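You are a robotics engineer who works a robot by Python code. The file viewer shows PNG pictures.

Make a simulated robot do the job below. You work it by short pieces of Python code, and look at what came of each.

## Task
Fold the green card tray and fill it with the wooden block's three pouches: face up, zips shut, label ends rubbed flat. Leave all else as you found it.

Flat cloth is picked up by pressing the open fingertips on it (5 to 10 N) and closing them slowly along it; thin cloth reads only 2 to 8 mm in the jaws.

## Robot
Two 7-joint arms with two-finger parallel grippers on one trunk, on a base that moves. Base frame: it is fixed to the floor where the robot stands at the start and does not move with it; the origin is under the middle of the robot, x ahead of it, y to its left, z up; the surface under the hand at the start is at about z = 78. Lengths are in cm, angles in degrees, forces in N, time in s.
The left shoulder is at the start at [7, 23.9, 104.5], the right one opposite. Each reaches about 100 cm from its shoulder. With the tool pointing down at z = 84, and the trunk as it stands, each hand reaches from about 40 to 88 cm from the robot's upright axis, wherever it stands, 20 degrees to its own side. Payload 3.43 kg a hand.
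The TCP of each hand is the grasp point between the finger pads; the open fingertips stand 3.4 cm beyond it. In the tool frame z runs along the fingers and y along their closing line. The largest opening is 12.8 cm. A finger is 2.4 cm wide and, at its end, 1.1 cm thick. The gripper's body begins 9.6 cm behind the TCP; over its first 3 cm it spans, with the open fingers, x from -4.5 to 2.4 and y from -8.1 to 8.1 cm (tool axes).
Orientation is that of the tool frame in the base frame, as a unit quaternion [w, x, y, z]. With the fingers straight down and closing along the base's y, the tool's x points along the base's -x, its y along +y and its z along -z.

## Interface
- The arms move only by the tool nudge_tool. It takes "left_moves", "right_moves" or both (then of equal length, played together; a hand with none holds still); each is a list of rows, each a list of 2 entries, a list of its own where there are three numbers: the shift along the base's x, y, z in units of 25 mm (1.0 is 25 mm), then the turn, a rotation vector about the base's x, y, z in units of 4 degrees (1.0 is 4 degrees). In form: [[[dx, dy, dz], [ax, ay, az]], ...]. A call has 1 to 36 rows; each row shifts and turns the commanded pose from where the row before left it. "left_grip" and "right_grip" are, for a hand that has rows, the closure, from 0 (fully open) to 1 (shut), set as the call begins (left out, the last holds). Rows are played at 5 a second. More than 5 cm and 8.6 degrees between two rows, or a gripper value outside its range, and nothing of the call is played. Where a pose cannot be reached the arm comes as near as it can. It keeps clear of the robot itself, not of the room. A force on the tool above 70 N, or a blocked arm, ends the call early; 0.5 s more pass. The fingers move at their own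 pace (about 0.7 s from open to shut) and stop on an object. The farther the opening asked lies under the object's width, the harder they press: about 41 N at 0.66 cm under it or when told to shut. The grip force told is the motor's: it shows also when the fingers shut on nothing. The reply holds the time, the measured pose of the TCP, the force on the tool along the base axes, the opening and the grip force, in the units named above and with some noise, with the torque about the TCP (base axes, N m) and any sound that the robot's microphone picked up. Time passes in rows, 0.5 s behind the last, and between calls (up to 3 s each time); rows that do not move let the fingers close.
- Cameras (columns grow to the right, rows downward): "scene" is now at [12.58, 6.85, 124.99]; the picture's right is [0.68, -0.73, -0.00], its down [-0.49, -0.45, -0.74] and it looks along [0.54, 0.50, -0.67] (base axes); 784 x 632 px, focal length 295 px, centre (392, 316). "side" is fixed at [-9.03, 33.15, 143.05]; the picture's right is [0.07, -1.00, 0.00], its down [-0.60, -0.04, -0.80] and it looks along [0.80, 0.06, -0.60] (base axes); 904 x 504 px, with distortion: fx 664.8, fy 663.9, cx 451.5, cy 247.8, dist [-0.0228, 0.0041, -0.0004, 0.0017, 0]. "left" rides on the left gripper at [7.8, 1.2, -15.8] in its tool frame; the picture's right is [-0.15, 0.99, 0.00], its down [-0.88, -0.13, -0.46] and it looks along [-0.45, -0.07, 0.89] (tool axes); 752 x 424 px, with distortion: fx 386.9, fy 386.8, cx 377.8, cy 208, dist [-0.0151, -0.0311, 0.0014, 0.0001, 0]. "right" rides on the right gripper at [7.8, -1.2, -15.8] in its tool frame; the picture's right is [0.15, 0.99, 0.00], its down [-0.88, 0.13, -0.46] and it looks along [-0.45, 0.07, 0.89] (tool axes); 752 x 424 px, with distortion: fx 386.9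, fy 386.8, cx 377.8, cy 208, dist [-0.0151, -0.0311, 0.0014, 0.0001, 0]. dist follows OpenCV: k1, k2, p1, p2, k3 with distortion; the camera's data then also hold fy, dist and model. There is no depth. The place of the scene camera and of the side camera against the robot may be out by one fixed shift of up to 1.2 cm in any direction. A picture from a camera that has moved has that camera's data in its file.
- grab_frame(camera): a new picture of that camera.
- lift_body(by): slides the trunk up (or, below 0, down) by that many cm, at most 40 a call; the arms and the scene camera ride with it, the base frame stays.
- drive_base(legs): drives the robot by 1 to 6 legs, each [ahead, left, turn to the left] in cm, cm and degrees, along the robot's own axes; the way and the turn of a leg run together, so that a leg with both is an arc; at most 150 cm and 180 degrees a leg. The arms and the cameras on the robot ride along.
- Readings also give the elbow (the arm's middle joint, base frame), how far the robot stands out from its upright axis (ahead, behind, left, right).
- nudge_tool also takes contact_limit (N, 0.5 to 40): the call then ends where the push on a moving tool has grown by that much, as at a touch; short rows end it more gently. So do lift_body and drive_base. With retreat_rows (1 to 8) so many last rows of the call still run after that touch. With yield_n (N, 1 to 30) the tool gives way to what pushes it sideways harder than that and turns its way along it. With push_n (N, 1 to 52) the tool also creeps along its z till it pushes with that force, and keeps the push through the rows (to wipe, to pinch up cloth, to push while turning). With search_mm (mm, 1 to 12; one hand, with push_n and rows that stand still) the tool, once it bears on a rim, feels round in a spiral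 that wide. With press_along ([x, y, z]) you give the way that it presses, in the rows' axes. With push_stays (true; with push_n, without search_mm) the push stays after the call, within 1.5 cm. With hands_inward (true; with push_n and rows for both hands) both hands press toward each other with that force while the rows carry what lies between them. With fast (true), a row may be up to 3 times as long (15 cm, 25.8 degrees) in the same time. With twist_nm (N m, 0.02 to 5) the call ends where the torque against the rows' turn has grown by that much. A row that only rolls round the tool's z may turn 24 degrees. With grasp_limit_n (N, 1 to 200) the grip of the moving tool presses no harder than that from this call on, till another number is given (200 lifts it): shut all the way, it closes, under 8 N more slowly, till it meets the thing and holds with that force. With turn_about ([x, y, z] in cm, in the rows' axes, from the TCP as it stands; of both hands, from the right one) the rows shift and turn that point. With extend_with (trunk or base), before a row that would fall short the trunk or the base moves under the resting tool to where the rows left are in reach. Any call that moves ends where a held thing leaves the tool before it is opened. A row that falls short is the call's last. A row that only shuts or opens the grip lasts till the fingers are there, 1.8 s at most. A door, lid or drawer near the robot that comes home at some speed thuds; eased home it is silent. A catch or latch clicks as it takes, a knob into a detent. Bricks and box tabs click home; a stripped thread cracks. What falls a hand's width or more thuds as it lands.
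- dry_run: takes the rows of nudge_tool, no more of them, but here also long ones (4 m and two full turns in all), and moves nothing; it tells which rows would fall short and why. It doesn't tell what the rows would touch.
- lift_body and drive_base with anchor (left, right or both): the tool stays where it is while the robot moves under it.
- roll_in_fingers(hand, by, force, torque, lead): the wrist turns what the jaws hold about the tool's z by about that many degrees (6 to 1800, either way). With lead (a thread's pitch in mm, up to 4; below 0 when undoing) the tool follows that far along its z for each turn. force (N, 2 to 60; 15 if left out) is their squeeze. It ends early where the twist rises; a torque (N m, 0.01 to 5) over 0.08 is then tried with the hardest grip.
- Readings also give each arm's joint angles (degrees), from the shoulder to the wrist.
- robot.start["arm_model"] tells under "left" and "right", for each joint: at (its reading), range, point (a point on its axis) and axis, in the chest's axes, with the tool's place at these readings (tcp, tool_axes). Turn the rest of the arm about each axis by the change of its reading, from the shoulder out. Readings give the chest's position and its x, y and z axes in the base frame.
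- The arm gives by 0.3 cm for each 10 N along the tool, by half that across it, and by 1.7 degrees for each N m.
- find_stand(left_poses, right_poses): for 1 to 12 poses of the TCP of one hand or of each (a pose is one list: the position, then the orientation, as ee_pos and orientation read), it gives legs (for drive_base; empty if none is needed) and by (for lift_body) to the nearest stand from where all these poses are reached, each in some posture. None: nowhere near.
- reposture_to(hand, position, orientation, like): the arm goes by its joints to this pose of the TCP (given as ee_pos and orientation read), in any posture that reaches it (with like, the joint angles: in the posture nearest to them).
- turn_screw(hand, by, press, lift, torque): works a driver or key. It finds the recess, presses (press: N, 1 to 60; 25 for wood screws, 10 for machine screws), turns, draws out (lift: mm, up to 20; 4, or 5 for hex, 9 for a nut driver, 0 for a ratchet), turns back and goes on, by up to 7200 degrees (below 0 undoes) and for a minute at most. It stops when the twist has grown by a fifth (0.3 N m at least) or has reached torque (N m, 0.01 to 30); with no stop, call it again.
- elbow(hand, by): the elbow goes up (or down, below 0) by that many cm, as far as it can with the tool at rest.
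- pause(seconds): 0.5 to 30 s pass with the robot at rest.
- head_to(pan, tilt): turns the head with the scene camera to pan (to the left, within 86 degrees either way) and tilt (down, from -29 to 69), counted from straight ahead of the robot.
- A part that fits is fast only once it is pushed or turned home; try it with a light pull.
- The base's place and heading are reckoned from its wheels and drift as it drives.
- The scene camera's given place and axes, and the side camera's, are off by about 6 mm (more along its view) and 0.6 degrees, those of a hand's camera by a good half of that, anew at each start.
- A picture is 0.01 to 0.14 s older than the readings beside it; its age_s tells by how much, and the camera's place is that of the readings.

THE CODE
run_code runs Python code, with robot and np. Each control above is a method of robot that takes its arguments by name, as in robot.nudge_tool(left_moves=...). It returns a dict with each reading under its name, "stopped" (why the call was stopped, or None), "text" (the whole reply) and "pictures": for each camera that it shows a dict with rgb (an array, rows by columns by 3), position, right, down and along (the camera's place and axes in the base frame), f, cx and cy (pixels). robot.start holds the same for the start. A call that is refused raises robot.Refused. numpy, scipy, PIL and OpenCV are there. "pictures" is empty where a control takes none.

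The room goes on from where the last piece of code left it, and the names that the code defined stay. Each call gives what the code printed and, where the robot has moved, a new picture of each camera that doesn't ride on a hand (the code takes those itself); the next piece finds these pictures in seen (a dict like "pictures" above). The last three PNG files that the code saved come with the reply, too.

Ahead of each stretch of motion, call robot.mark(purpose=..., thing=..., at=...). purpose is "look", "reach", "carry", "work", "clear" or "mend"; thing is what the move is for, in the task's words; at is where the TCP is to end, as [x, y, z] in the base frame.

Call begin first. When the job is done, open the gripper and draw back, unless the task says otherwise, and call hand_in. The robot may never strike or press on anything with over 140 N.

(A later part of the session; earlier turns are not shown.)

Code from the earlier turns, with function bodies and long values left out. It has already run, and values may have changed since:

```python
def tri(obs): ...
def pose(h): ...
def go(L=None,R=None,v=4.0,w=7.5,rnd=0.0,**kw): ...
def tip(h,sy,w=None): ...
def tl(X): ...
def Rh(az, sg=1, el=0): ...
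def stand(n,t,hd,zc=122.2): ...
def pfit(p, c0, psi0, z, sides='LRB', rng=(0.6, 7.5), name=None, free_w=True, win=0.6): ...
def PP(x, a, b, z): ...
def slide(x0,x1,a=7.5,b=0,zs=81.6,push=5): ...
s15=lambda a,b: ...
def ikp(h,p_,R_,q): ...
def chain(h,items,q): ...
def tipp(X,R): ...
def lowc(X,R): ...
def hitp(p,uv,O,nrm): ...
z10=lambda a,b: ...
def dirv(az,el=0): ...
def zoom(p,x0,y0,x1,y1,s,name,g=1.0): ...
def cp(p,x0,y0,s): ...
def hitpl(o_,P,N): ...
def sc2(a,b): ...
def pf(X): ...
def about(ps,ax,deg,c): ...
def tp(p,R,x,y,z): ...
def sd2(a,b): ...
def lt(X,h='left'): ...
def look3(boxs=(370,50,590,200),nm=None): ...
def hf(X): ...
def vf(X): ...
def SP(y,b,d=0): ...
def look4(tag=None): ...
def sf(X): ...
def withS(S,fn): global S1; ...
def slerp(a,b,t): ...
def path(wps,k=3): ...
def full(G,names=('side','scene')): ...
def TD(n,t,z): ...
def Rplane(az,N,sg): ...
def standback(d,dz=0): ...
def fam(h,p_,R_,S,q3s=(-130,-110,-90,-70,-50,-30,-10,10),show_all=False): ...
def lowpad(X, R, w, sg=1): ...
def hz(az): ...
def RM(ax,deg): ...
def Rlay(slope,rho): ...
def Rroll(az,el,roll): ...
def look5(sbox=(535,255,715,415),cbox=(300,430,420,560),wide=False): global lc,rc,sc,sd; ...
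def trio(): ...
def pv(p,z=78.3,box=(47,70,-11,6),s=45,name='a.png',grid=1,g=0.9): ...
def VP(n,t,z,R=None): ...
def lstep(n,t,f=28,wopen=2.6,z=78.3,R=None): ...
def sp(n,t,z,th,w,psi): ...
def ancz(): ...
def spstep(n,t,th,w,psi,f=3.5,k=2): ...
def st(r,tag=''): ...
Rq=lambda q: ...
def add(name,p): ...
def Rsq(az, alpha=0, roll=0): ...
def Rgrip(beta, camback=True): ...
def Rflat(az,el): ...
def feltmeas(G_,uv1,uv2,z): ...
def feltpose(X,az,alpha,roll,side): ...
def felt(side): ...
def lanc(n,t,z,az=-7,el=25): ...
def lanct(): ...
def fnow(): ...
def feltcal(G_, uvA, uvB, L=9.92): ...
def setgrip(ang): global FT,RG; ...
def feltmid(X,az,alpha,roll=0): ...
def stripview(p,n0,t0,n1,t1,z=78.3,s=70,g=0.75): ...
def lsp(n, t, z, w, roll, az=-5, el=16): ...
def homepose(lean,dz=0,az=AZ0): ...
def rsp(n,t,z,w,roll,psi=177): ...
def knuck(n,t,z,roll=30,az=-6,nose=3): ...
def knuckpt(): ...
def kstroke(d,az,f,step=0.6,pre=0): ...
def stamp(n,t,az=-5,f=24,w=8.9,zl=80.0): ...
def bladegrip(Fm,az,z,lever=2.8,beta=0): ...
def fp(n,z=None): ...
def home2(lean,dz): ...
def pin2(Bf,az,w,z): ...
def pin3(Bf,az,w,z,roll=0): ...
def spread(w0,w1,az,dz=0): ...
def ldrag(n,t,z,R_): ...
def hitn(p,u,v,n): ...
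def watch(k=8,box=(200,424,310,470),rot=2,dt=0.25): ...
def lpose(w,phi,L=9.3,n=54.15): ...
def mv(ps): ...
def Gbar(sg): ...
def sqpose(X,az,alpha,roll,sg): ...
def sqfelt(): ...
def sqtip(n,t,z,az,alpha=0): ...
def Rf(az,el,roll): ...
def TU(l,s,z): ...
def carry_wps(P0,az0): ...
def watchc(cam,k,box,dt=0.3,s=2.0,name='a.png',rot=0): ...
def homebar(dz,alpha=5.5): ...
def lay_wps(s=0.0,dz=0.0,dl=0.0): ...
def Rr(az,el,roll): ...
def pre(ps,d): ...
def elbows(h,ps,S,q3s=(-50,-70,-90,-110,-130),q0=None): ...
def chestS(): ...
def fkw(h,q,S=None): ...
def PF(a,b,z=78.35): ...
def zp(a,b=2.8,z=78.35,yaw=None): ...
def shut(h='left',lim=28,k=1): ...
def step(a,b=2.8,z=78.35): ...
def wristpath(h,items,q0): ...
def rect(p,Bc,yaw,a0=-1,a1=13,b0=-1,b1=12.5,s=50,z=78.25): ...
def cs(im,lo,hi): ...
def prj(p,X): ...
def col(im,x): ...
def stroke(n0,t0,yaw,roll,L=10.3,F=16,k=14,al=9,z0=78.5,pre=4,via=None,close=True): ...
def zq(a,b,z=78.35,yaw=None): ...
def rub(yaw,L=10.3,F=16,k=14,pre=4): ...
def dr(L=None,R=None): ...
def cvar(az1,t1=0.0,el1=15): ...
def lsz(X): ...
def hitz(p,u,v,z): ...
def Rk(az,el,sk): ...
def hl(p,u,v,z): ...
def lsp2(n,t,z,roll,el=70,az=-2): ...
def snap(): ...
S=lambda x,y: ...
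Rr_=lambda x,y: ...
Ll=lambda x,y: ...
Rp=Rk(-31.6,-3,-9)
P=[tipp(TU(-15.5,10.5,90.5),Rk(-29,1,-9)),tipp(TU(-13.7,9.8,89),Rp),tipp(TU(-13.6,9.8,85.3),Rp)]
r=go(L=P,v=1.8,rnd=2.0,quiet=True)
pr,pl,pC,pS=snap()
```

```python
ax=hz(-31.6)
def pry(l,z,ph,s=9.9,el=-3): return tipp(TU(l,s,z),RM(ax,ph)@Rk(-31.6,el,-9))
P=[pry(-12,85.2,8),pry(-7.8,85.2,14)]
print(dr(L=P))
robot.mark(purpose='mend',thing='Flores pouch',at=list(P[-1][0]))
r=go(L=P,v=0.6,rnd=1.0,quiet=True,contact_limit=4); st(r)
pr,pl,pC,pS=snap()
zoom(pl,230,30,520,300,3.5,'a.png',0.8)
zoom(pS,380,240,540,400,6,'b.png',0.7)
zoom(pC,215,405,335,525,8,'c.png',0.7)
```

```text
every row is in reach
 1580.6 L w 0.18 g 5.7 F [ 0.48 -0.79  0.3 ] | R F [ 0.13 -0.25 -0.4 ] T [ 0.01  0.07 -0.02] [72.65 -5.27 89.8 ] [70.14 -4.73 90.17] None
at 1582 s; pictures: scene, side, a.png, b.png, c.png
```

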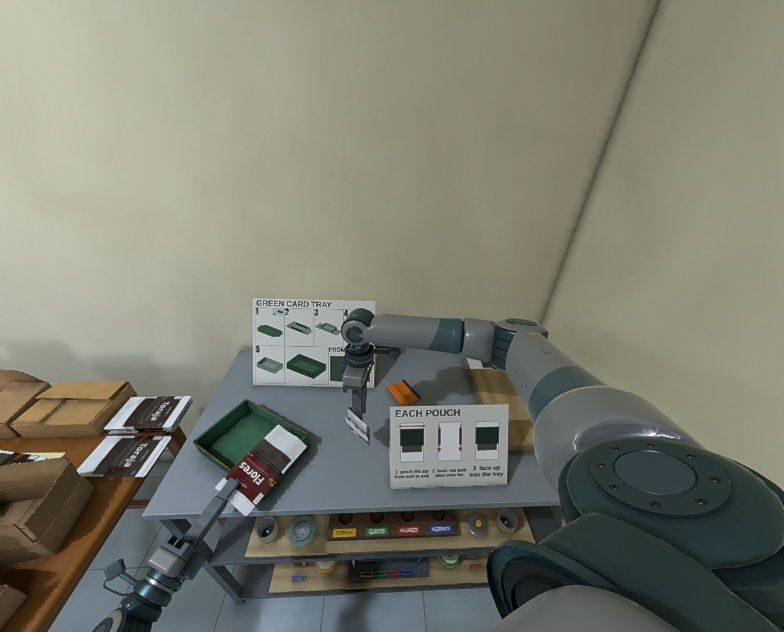

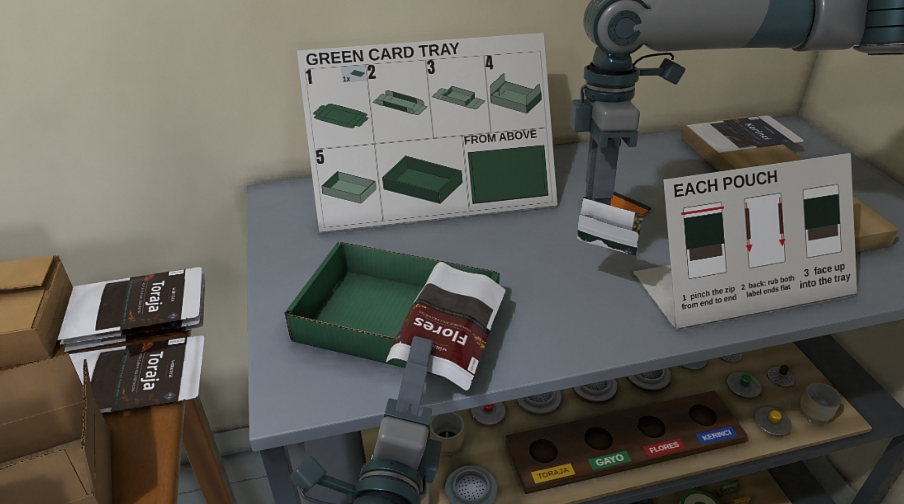

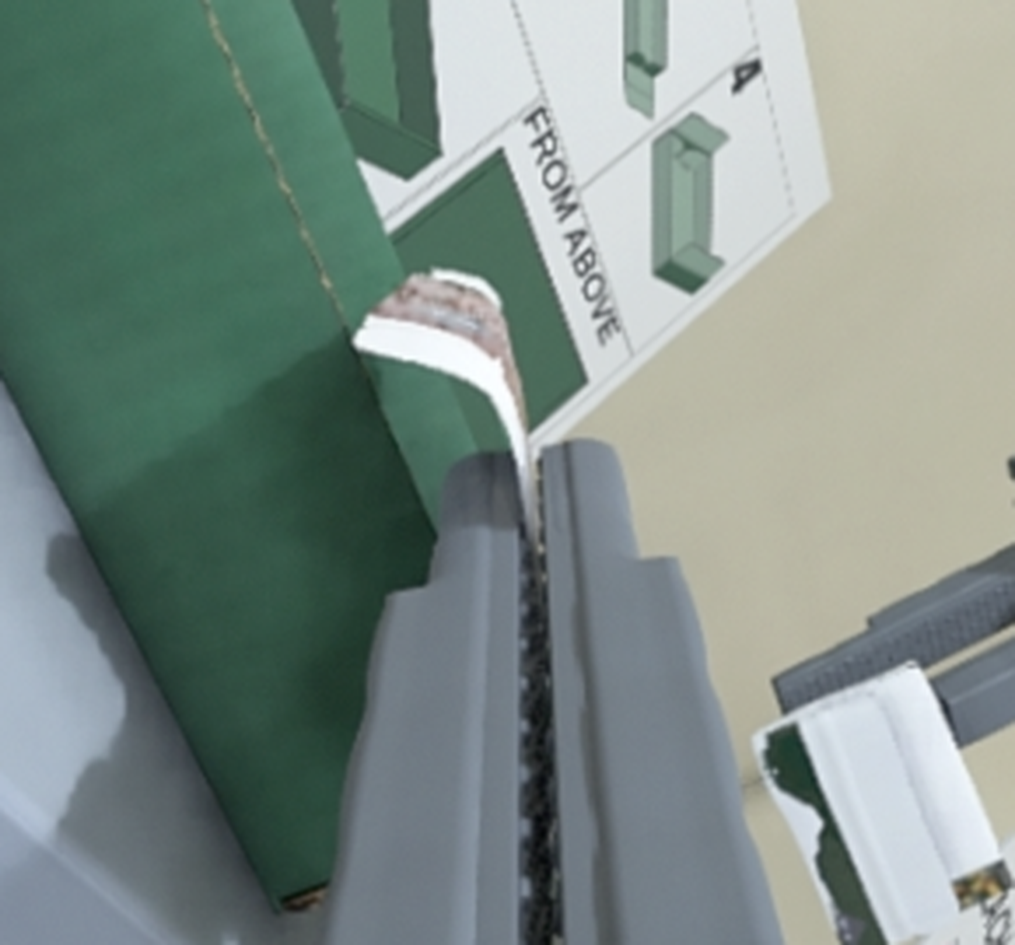

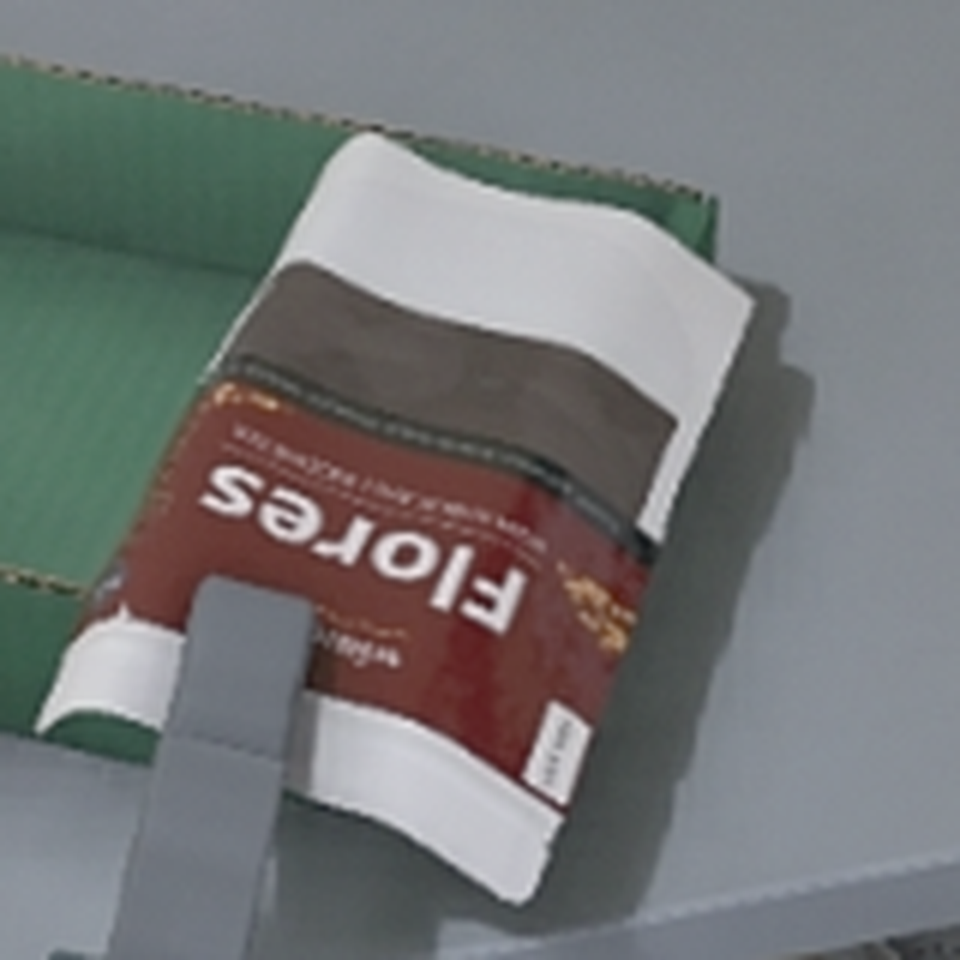

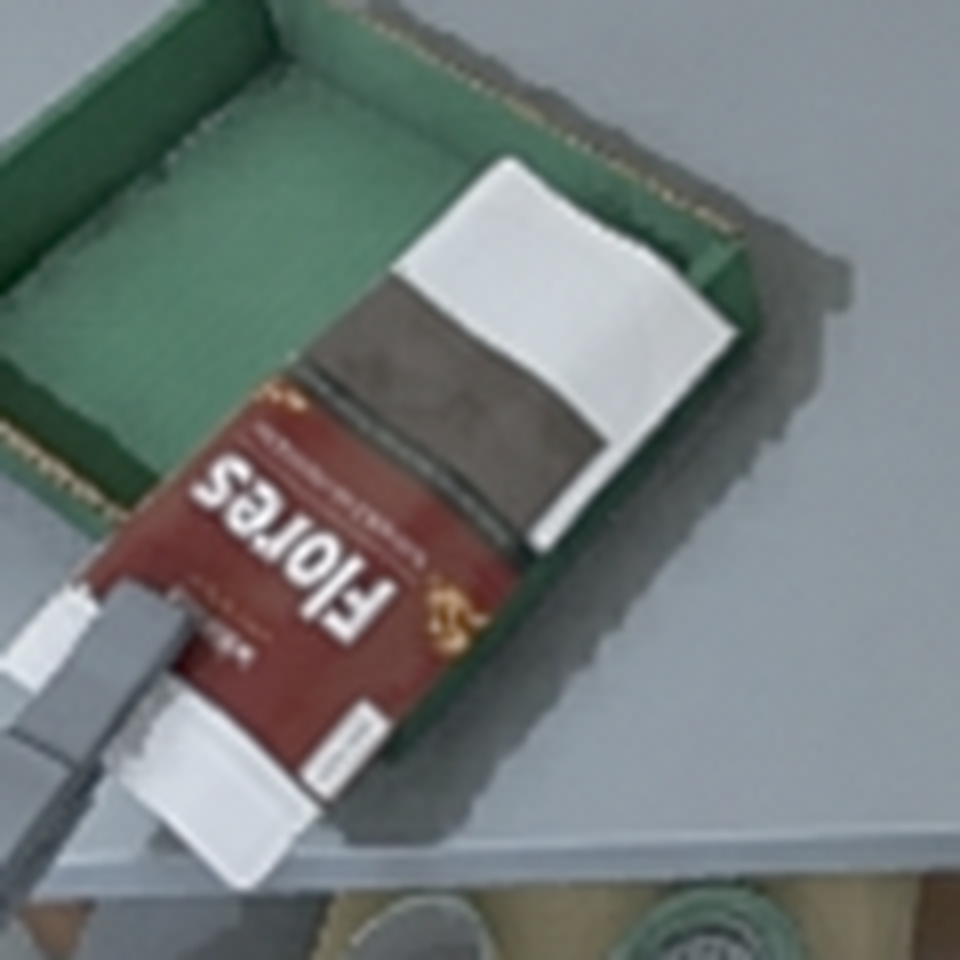

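```python
P=[pry(-9.6,85.1,6),pry(-10.5,88,3),tipp(TU(-11,7,94),Rk(-20,5,-9))]
print(dr(L=P))
robot.mark(purpose='carry',thing='Flores pouch',at=list(P[-1][0]))
r=go(L=P,v=1.0,rnd=1.0,quiet=True); st(r)
pr,pl,pC,pS=snap()
zoom(pl,230,30,520,300,3.5,'a.png',0.8)
zoom(pS,380,190,540,360,6,'b.png',0.7)
zoom(pC,200,385,320,515,8,'c.png',0.7)
```

```text
every row is in reach
 1587.2 L w 0.18 g 6.4 F [ 0.31  0.32 -0.9 ] | R F [ 0.25  0.13 -0.6 ] T [ 0.03 -0.01  0.01] [72.62 -5.27 89.82] [70.11 -4.73 90.19] None
at 1589 s; pictures: scene, side, a.png, b.png, c.png
```

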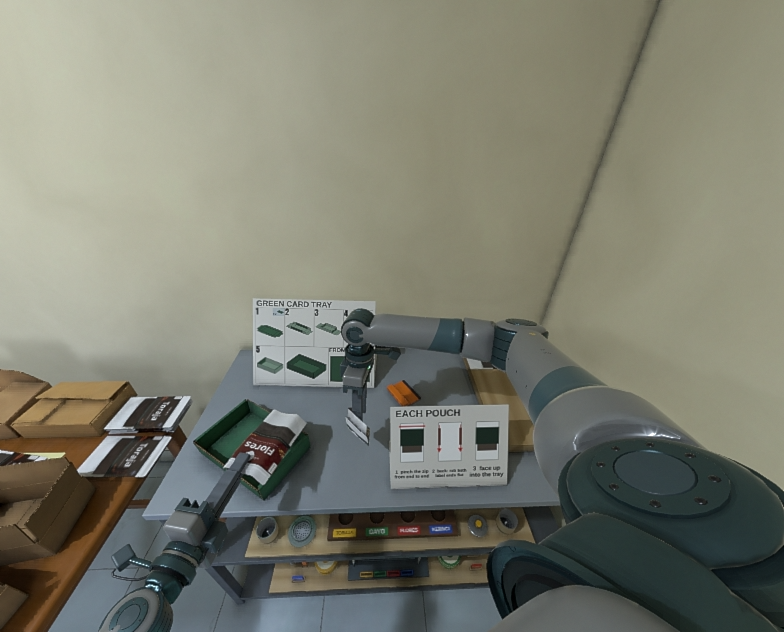

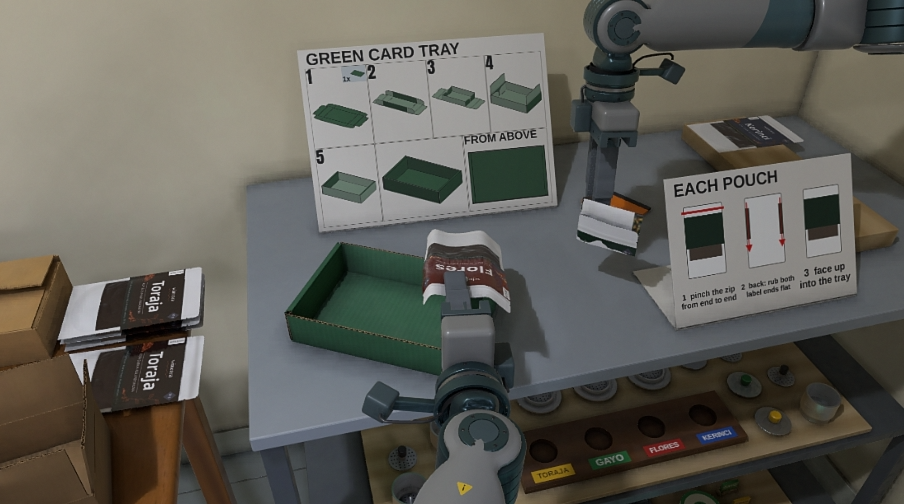

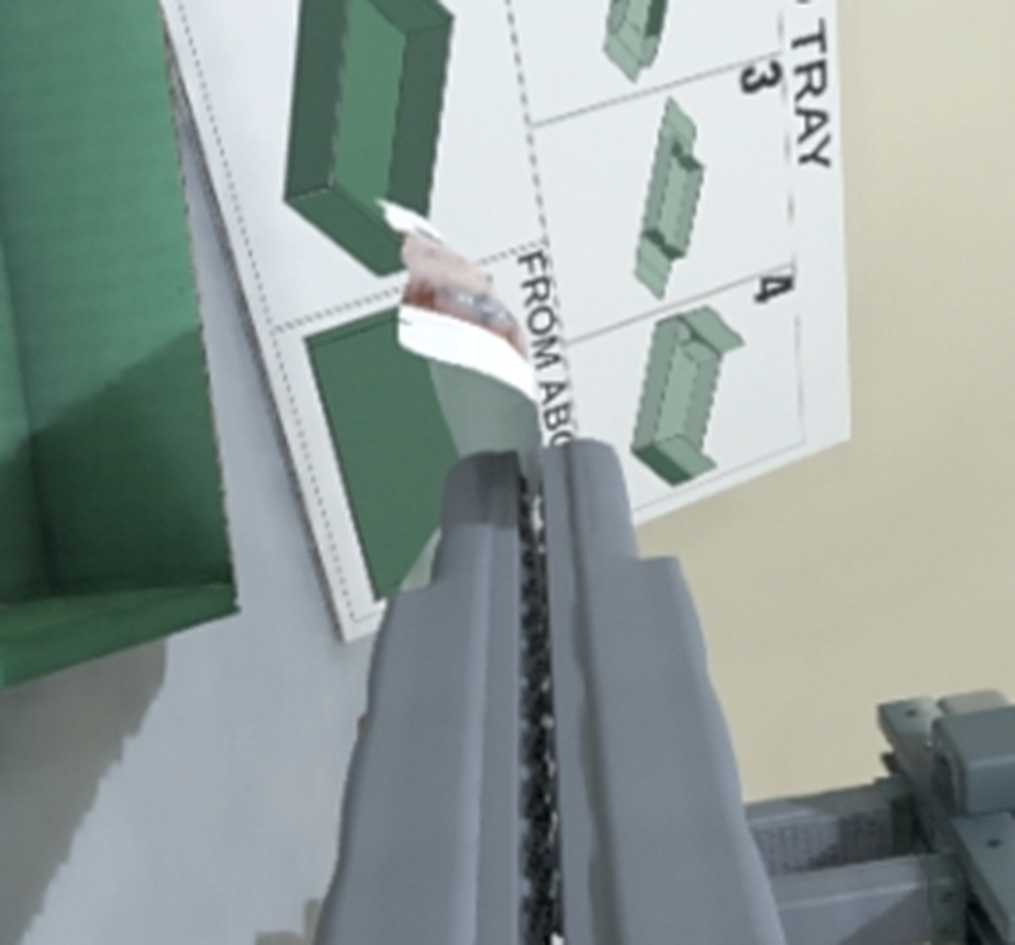

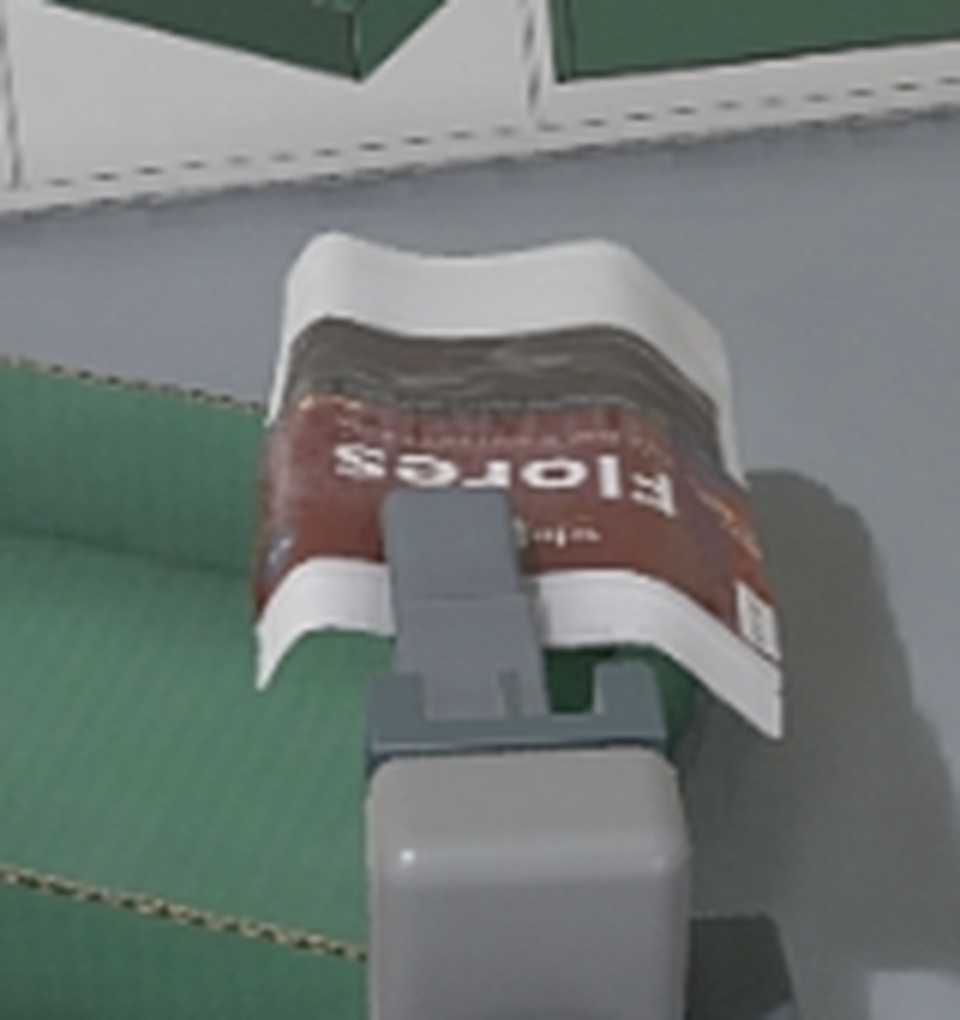

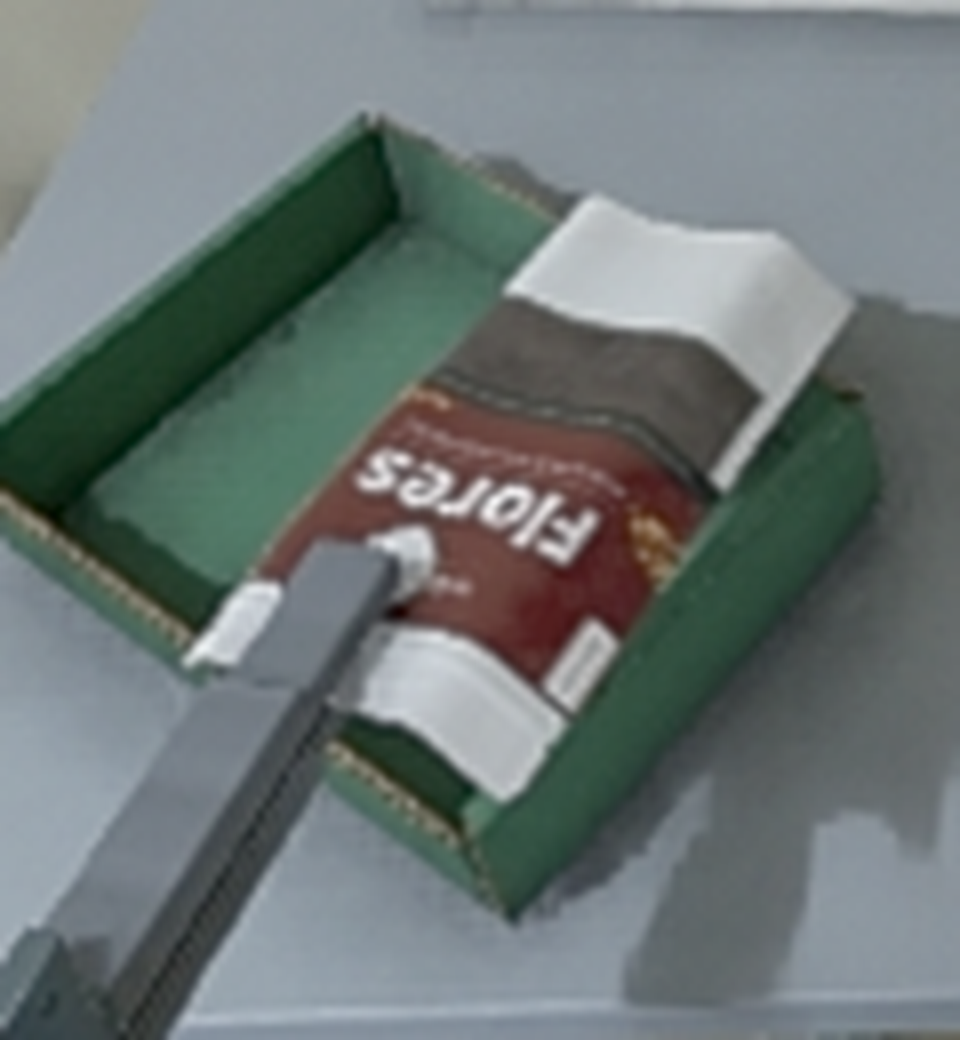

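```python
Sc=lambda x,y:(200+x/8,385+y/8); Sd=lambda x,y:(380+x/6,190+y/6); Ll=lambda x,y:(230+x/3.5,30+y/3.5)
p,R=pose('left'); T=tip('left',0)
for nm,o in [('foot right corner',[(pC,*Sc(857,302)),(pS,*Sd(722,332))]),('foot right ridge',[(pC,*Sc(778,232)),(pS,*Sd(605,240))]),('foot left ridge',[(pC,*Sc(595,192)),(pS,*Sd(335,232))]),('left foot corner',[(pS,*Sd(288,275)),(pl,*Ll(378,200))]),('left zip corner',[(pC,*Sc(185,662)),(pl,*Ll(400,345))]),('left zip corner',[(pS,*Sd(260,690)),(pl,*Ll(400,345))]),('right zip corner',[(pC,*Sc(505,800)),(pS,*Sd(778,738))])]:
    X,e=tri(o); print(nm,tl(X).round(1),e,'tool',(R.T@(X-T)).round(1))
for el in (26,30,34):
    P=[tipp(TU(-8,2,97),Rk(25,18,-8)),tipp(TU(-4,1.3,93),Rk(58.4,el,-8)),tipp(TU(-3,1.3,88),Rk(58.4,el,-8)),tipp(TU(-4.5,1.3,85),Rk(58.4,el+5,-8)),tipp(TU(-5,1.3,82.3),Rk(58.4,50,-8))]
    print(el,dr(L=P)[:300])
```

```text
foot right corner [72.6  9.7 86.6] [0.1, 0.1] tool [-6.9 -5.9 15.8]
foot right ridge [73.8 12.3 88.9] [0.06, 0.06] tool [-4.1 -3.6 16.3]
foot left ridge [74.9 18.6 89.7] [0.16, 0.16] tool [ 2.3 -2.9 16.2]
left foot corner [73.2 19.8 89.7] [0.18, 0.18] tool [ 3.2 -3.1 14.2]
left zip corner [56.5 23.8 93.3] [0.08, 0.08] tool [ 4.  -1.1 -3.1]
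left zip corner [55.6 24.2 93.4] [0.02, 0.02] tool [ 4.2 -1.  -4.1]
right zip corner [53.4 14.7 91.9] [0.23, 0.23] tool [-5.6 -2.4 -4.4]
26 every row is in reach
30 every row is in reach
34 every row is in reach
at 1593 s; pictures: scene, side
```

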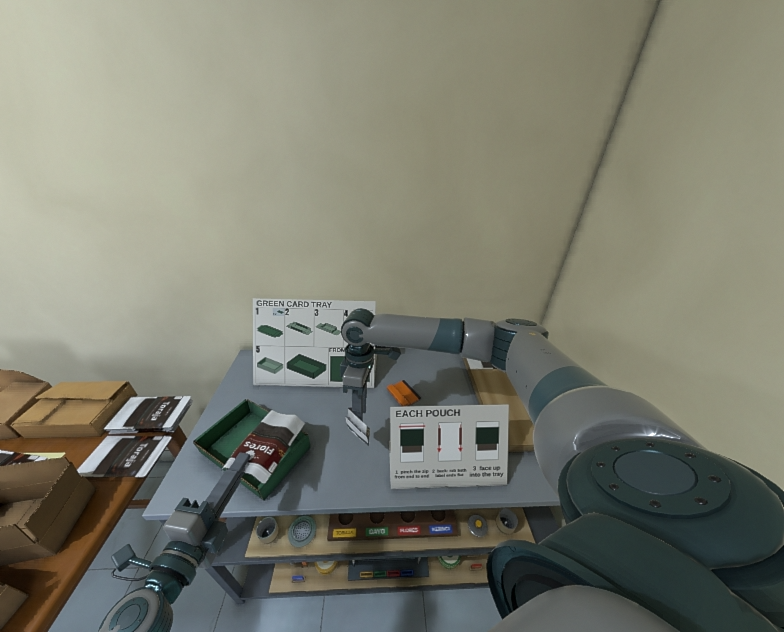

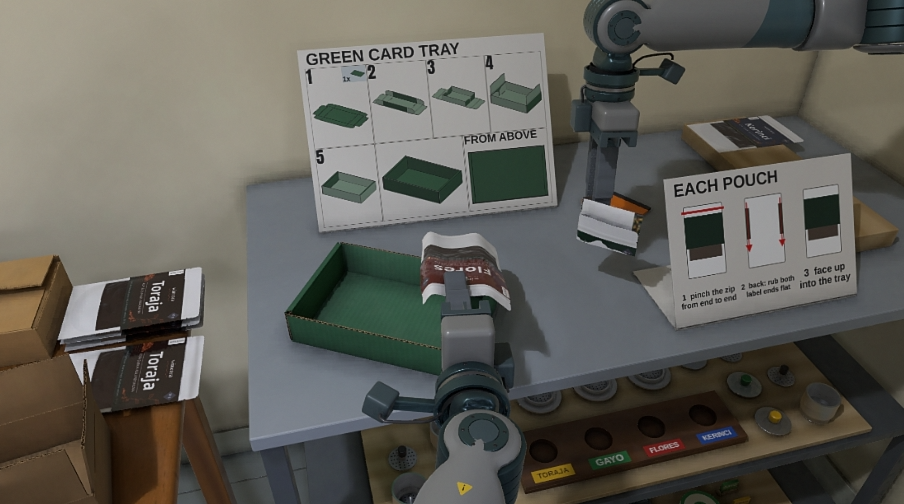

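```python
sk=-3
P=[tipp(TU(-7,3.5,96.5),Rk(18,14,sk)),tipp(TU(-3.2,0.9,96),Rk(56,23,sk)),tipp(TU(-2.8,0.9,92),Rk(58.4,24,sk))]
P2=[tipp(TU(-2.8,0.9,89.5),Rk(58.4,24,sk)),tipp(TU(-3.8,0.9,86.8),Rk(58.4,27,sk)),tipp(TU(-5.0,0.9,84.0),Rk(58.4,33,sk))]
print(dr(L=P+P2))
robot.mark(purpose='carry',thing='Flores pouch',at=list(P2[-1][0]))
r=go(L=P,v=1.6,w=5,rnd=2.0,quiet=True); st(r)
pr,pl,pC,pS=snap()
zoom(pl,130,0,520,330,3,'a.png',0.8)
zoom(pS,270,190,540,400,4,'b.png',0.7)
zoom(pC,185,385,320,505,8,'c.png',0.7)
```

```text
every row is in reach
 1600.5 L w 0.18 g 6.0 F [-0.99  0.53 -0.3 ] | R F [0.12 0.7  1.  ] T [-0.04 -0.01  0.02] [72.64 -5.28 89.81] [70.12 -4.74 90.18] None
at 1602 s; pictures: scene, side, a.png, b.png, c.png
```

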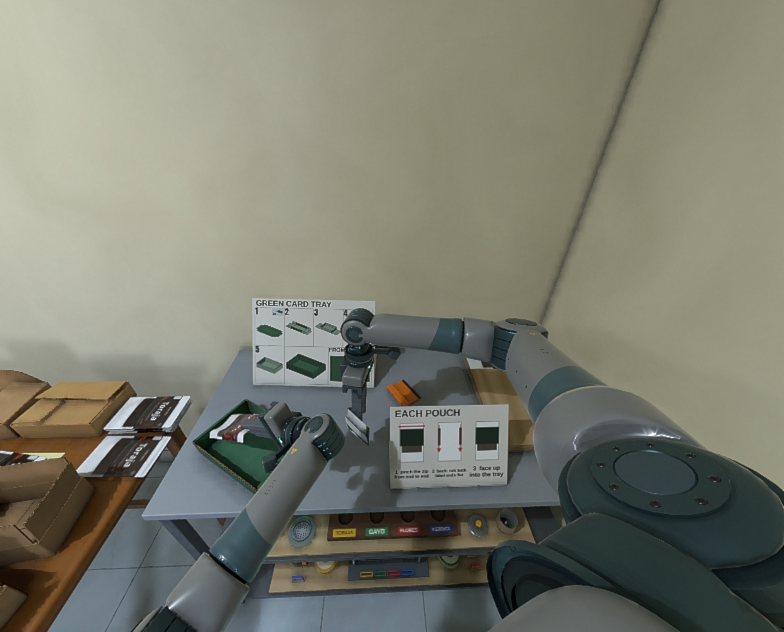

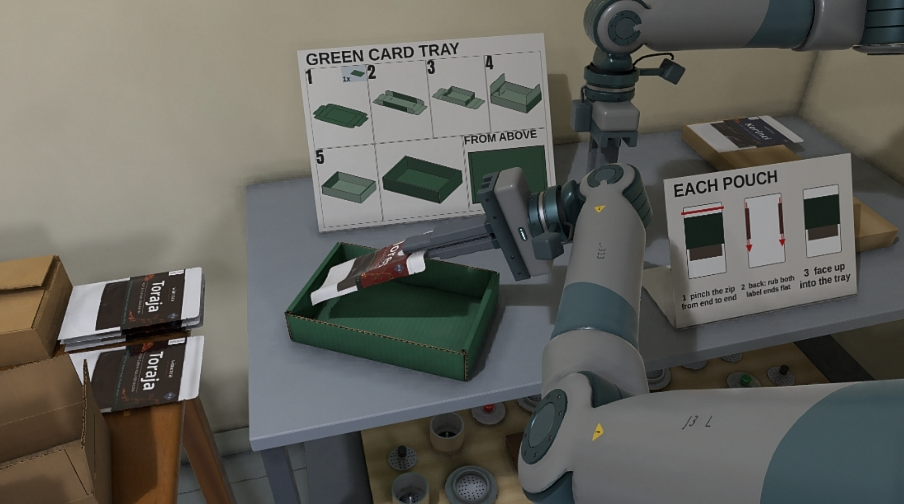

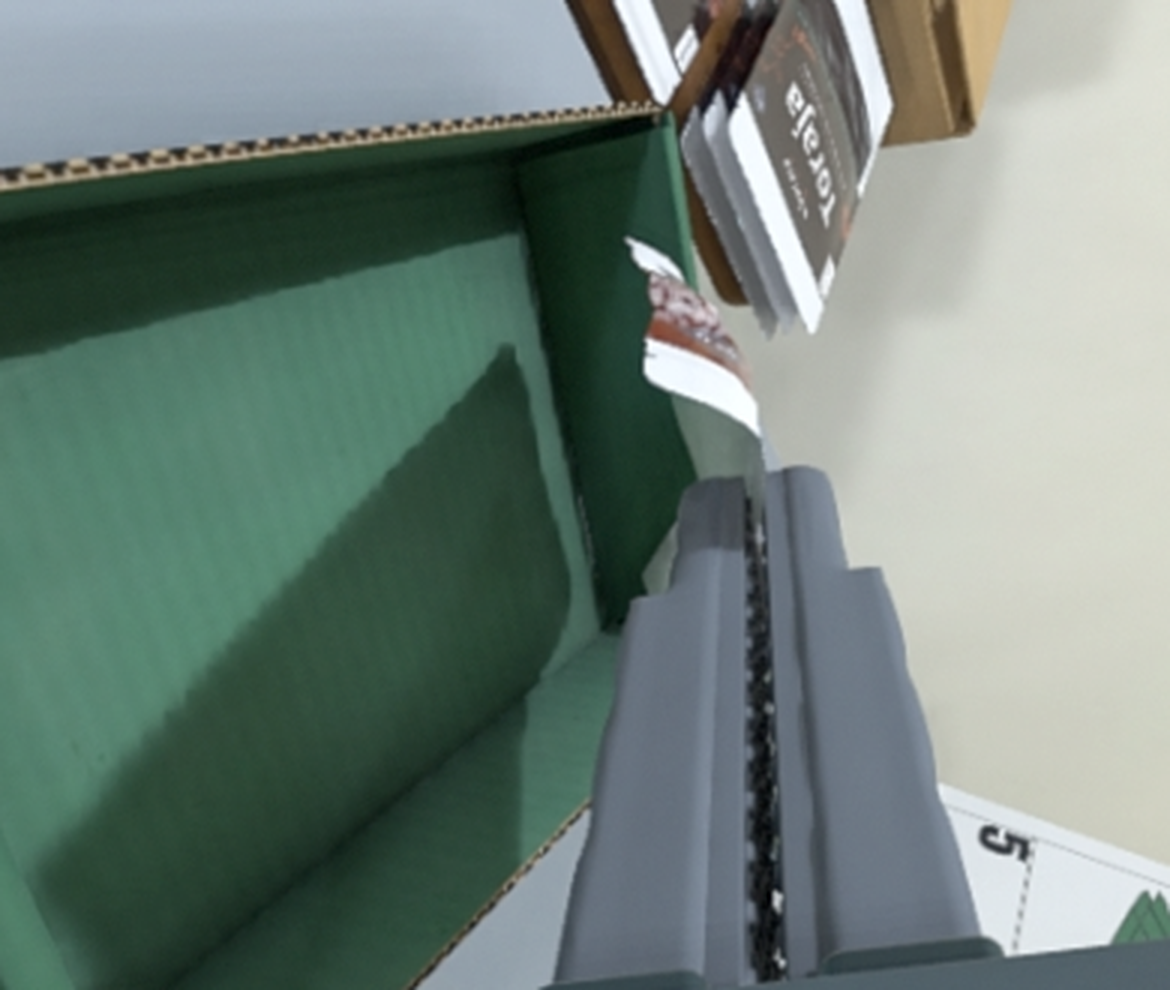

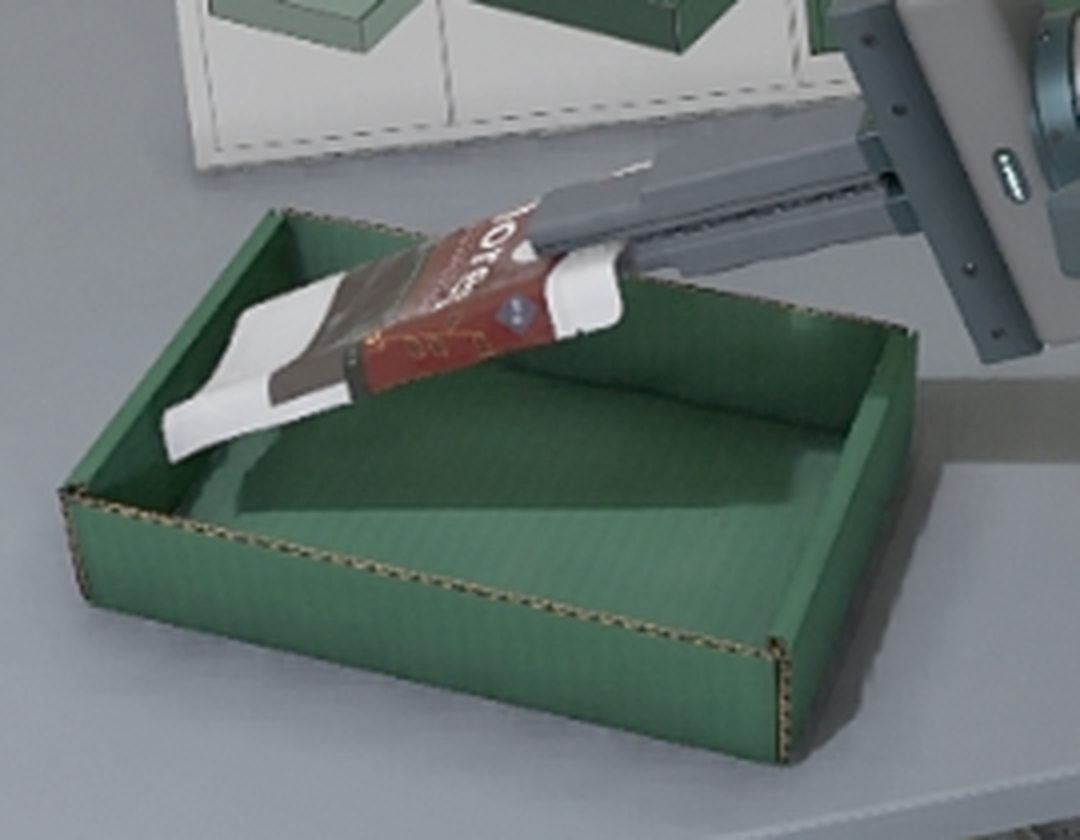

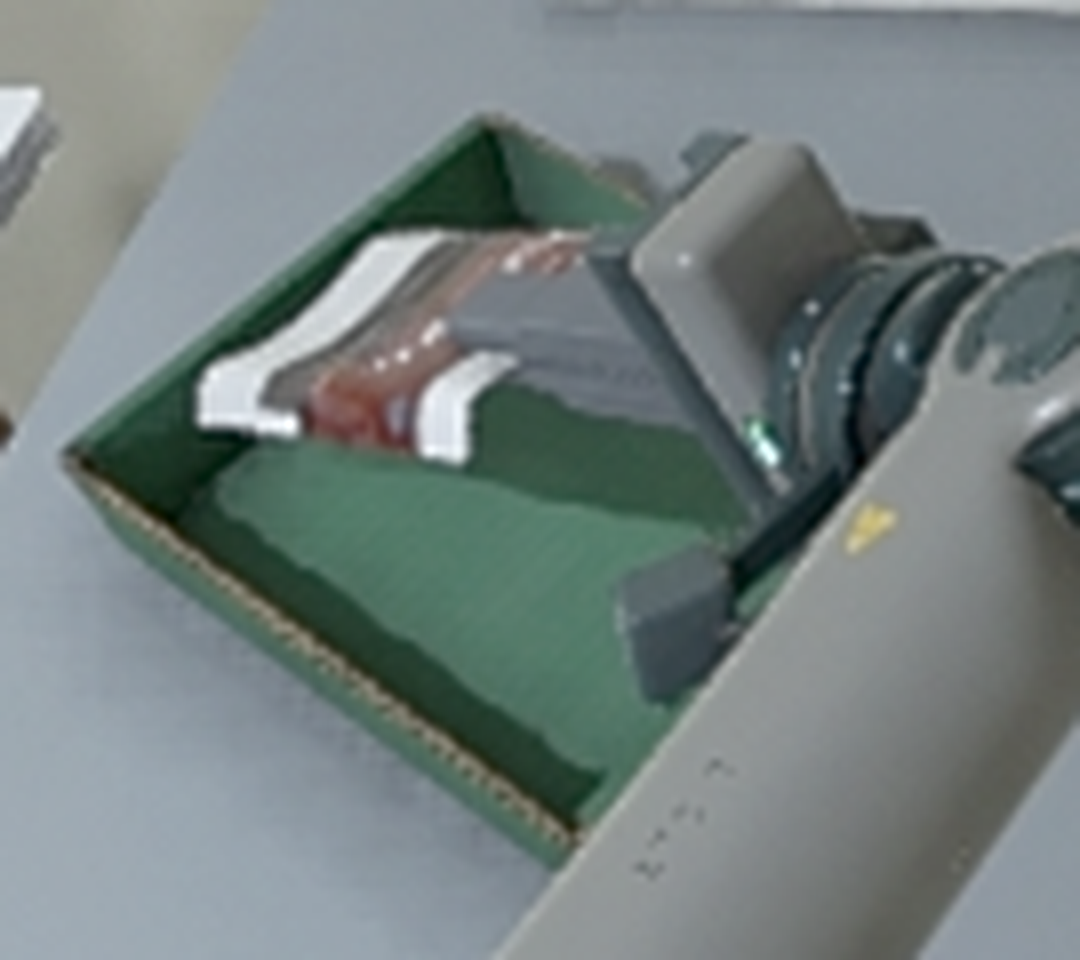

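```python
P2=[tipp(TU(-2.7,1.1,89.5),Rk(58.4,24,sk)),tipp(TU(-3.7,0.8,86.8),Rk(58.4,27,sk)),tipp(TU(-4.9,0.4,84.0),Rk(58.4,33,sk))]
r=go(L=P2,v=0.8,w=3,rnd=1.0,quiet=True,contact_limit=6); st(r)
pr,pl,pC,pS=snap()
zoom(pl,130,0,520,330,3,'a.png',0.8)
zoom(pS,270,190,540,400,4,'b.png',0.7)
zoom(pC,185,385,320,505,8,'c.png',0.7)
```

```text
1609.5 L w 0.18 g 5.1 F [-0.92  0.4  -1.4 ] | R F [-0.41  0.03 -0.8 ] T [-0.02  0.06  0.01] [72.65 -5.28 89.8 ] [70.13 -4.74 90.17] None
at 1611 s; pictures: scene, side, a.png, b.png, c.png
```

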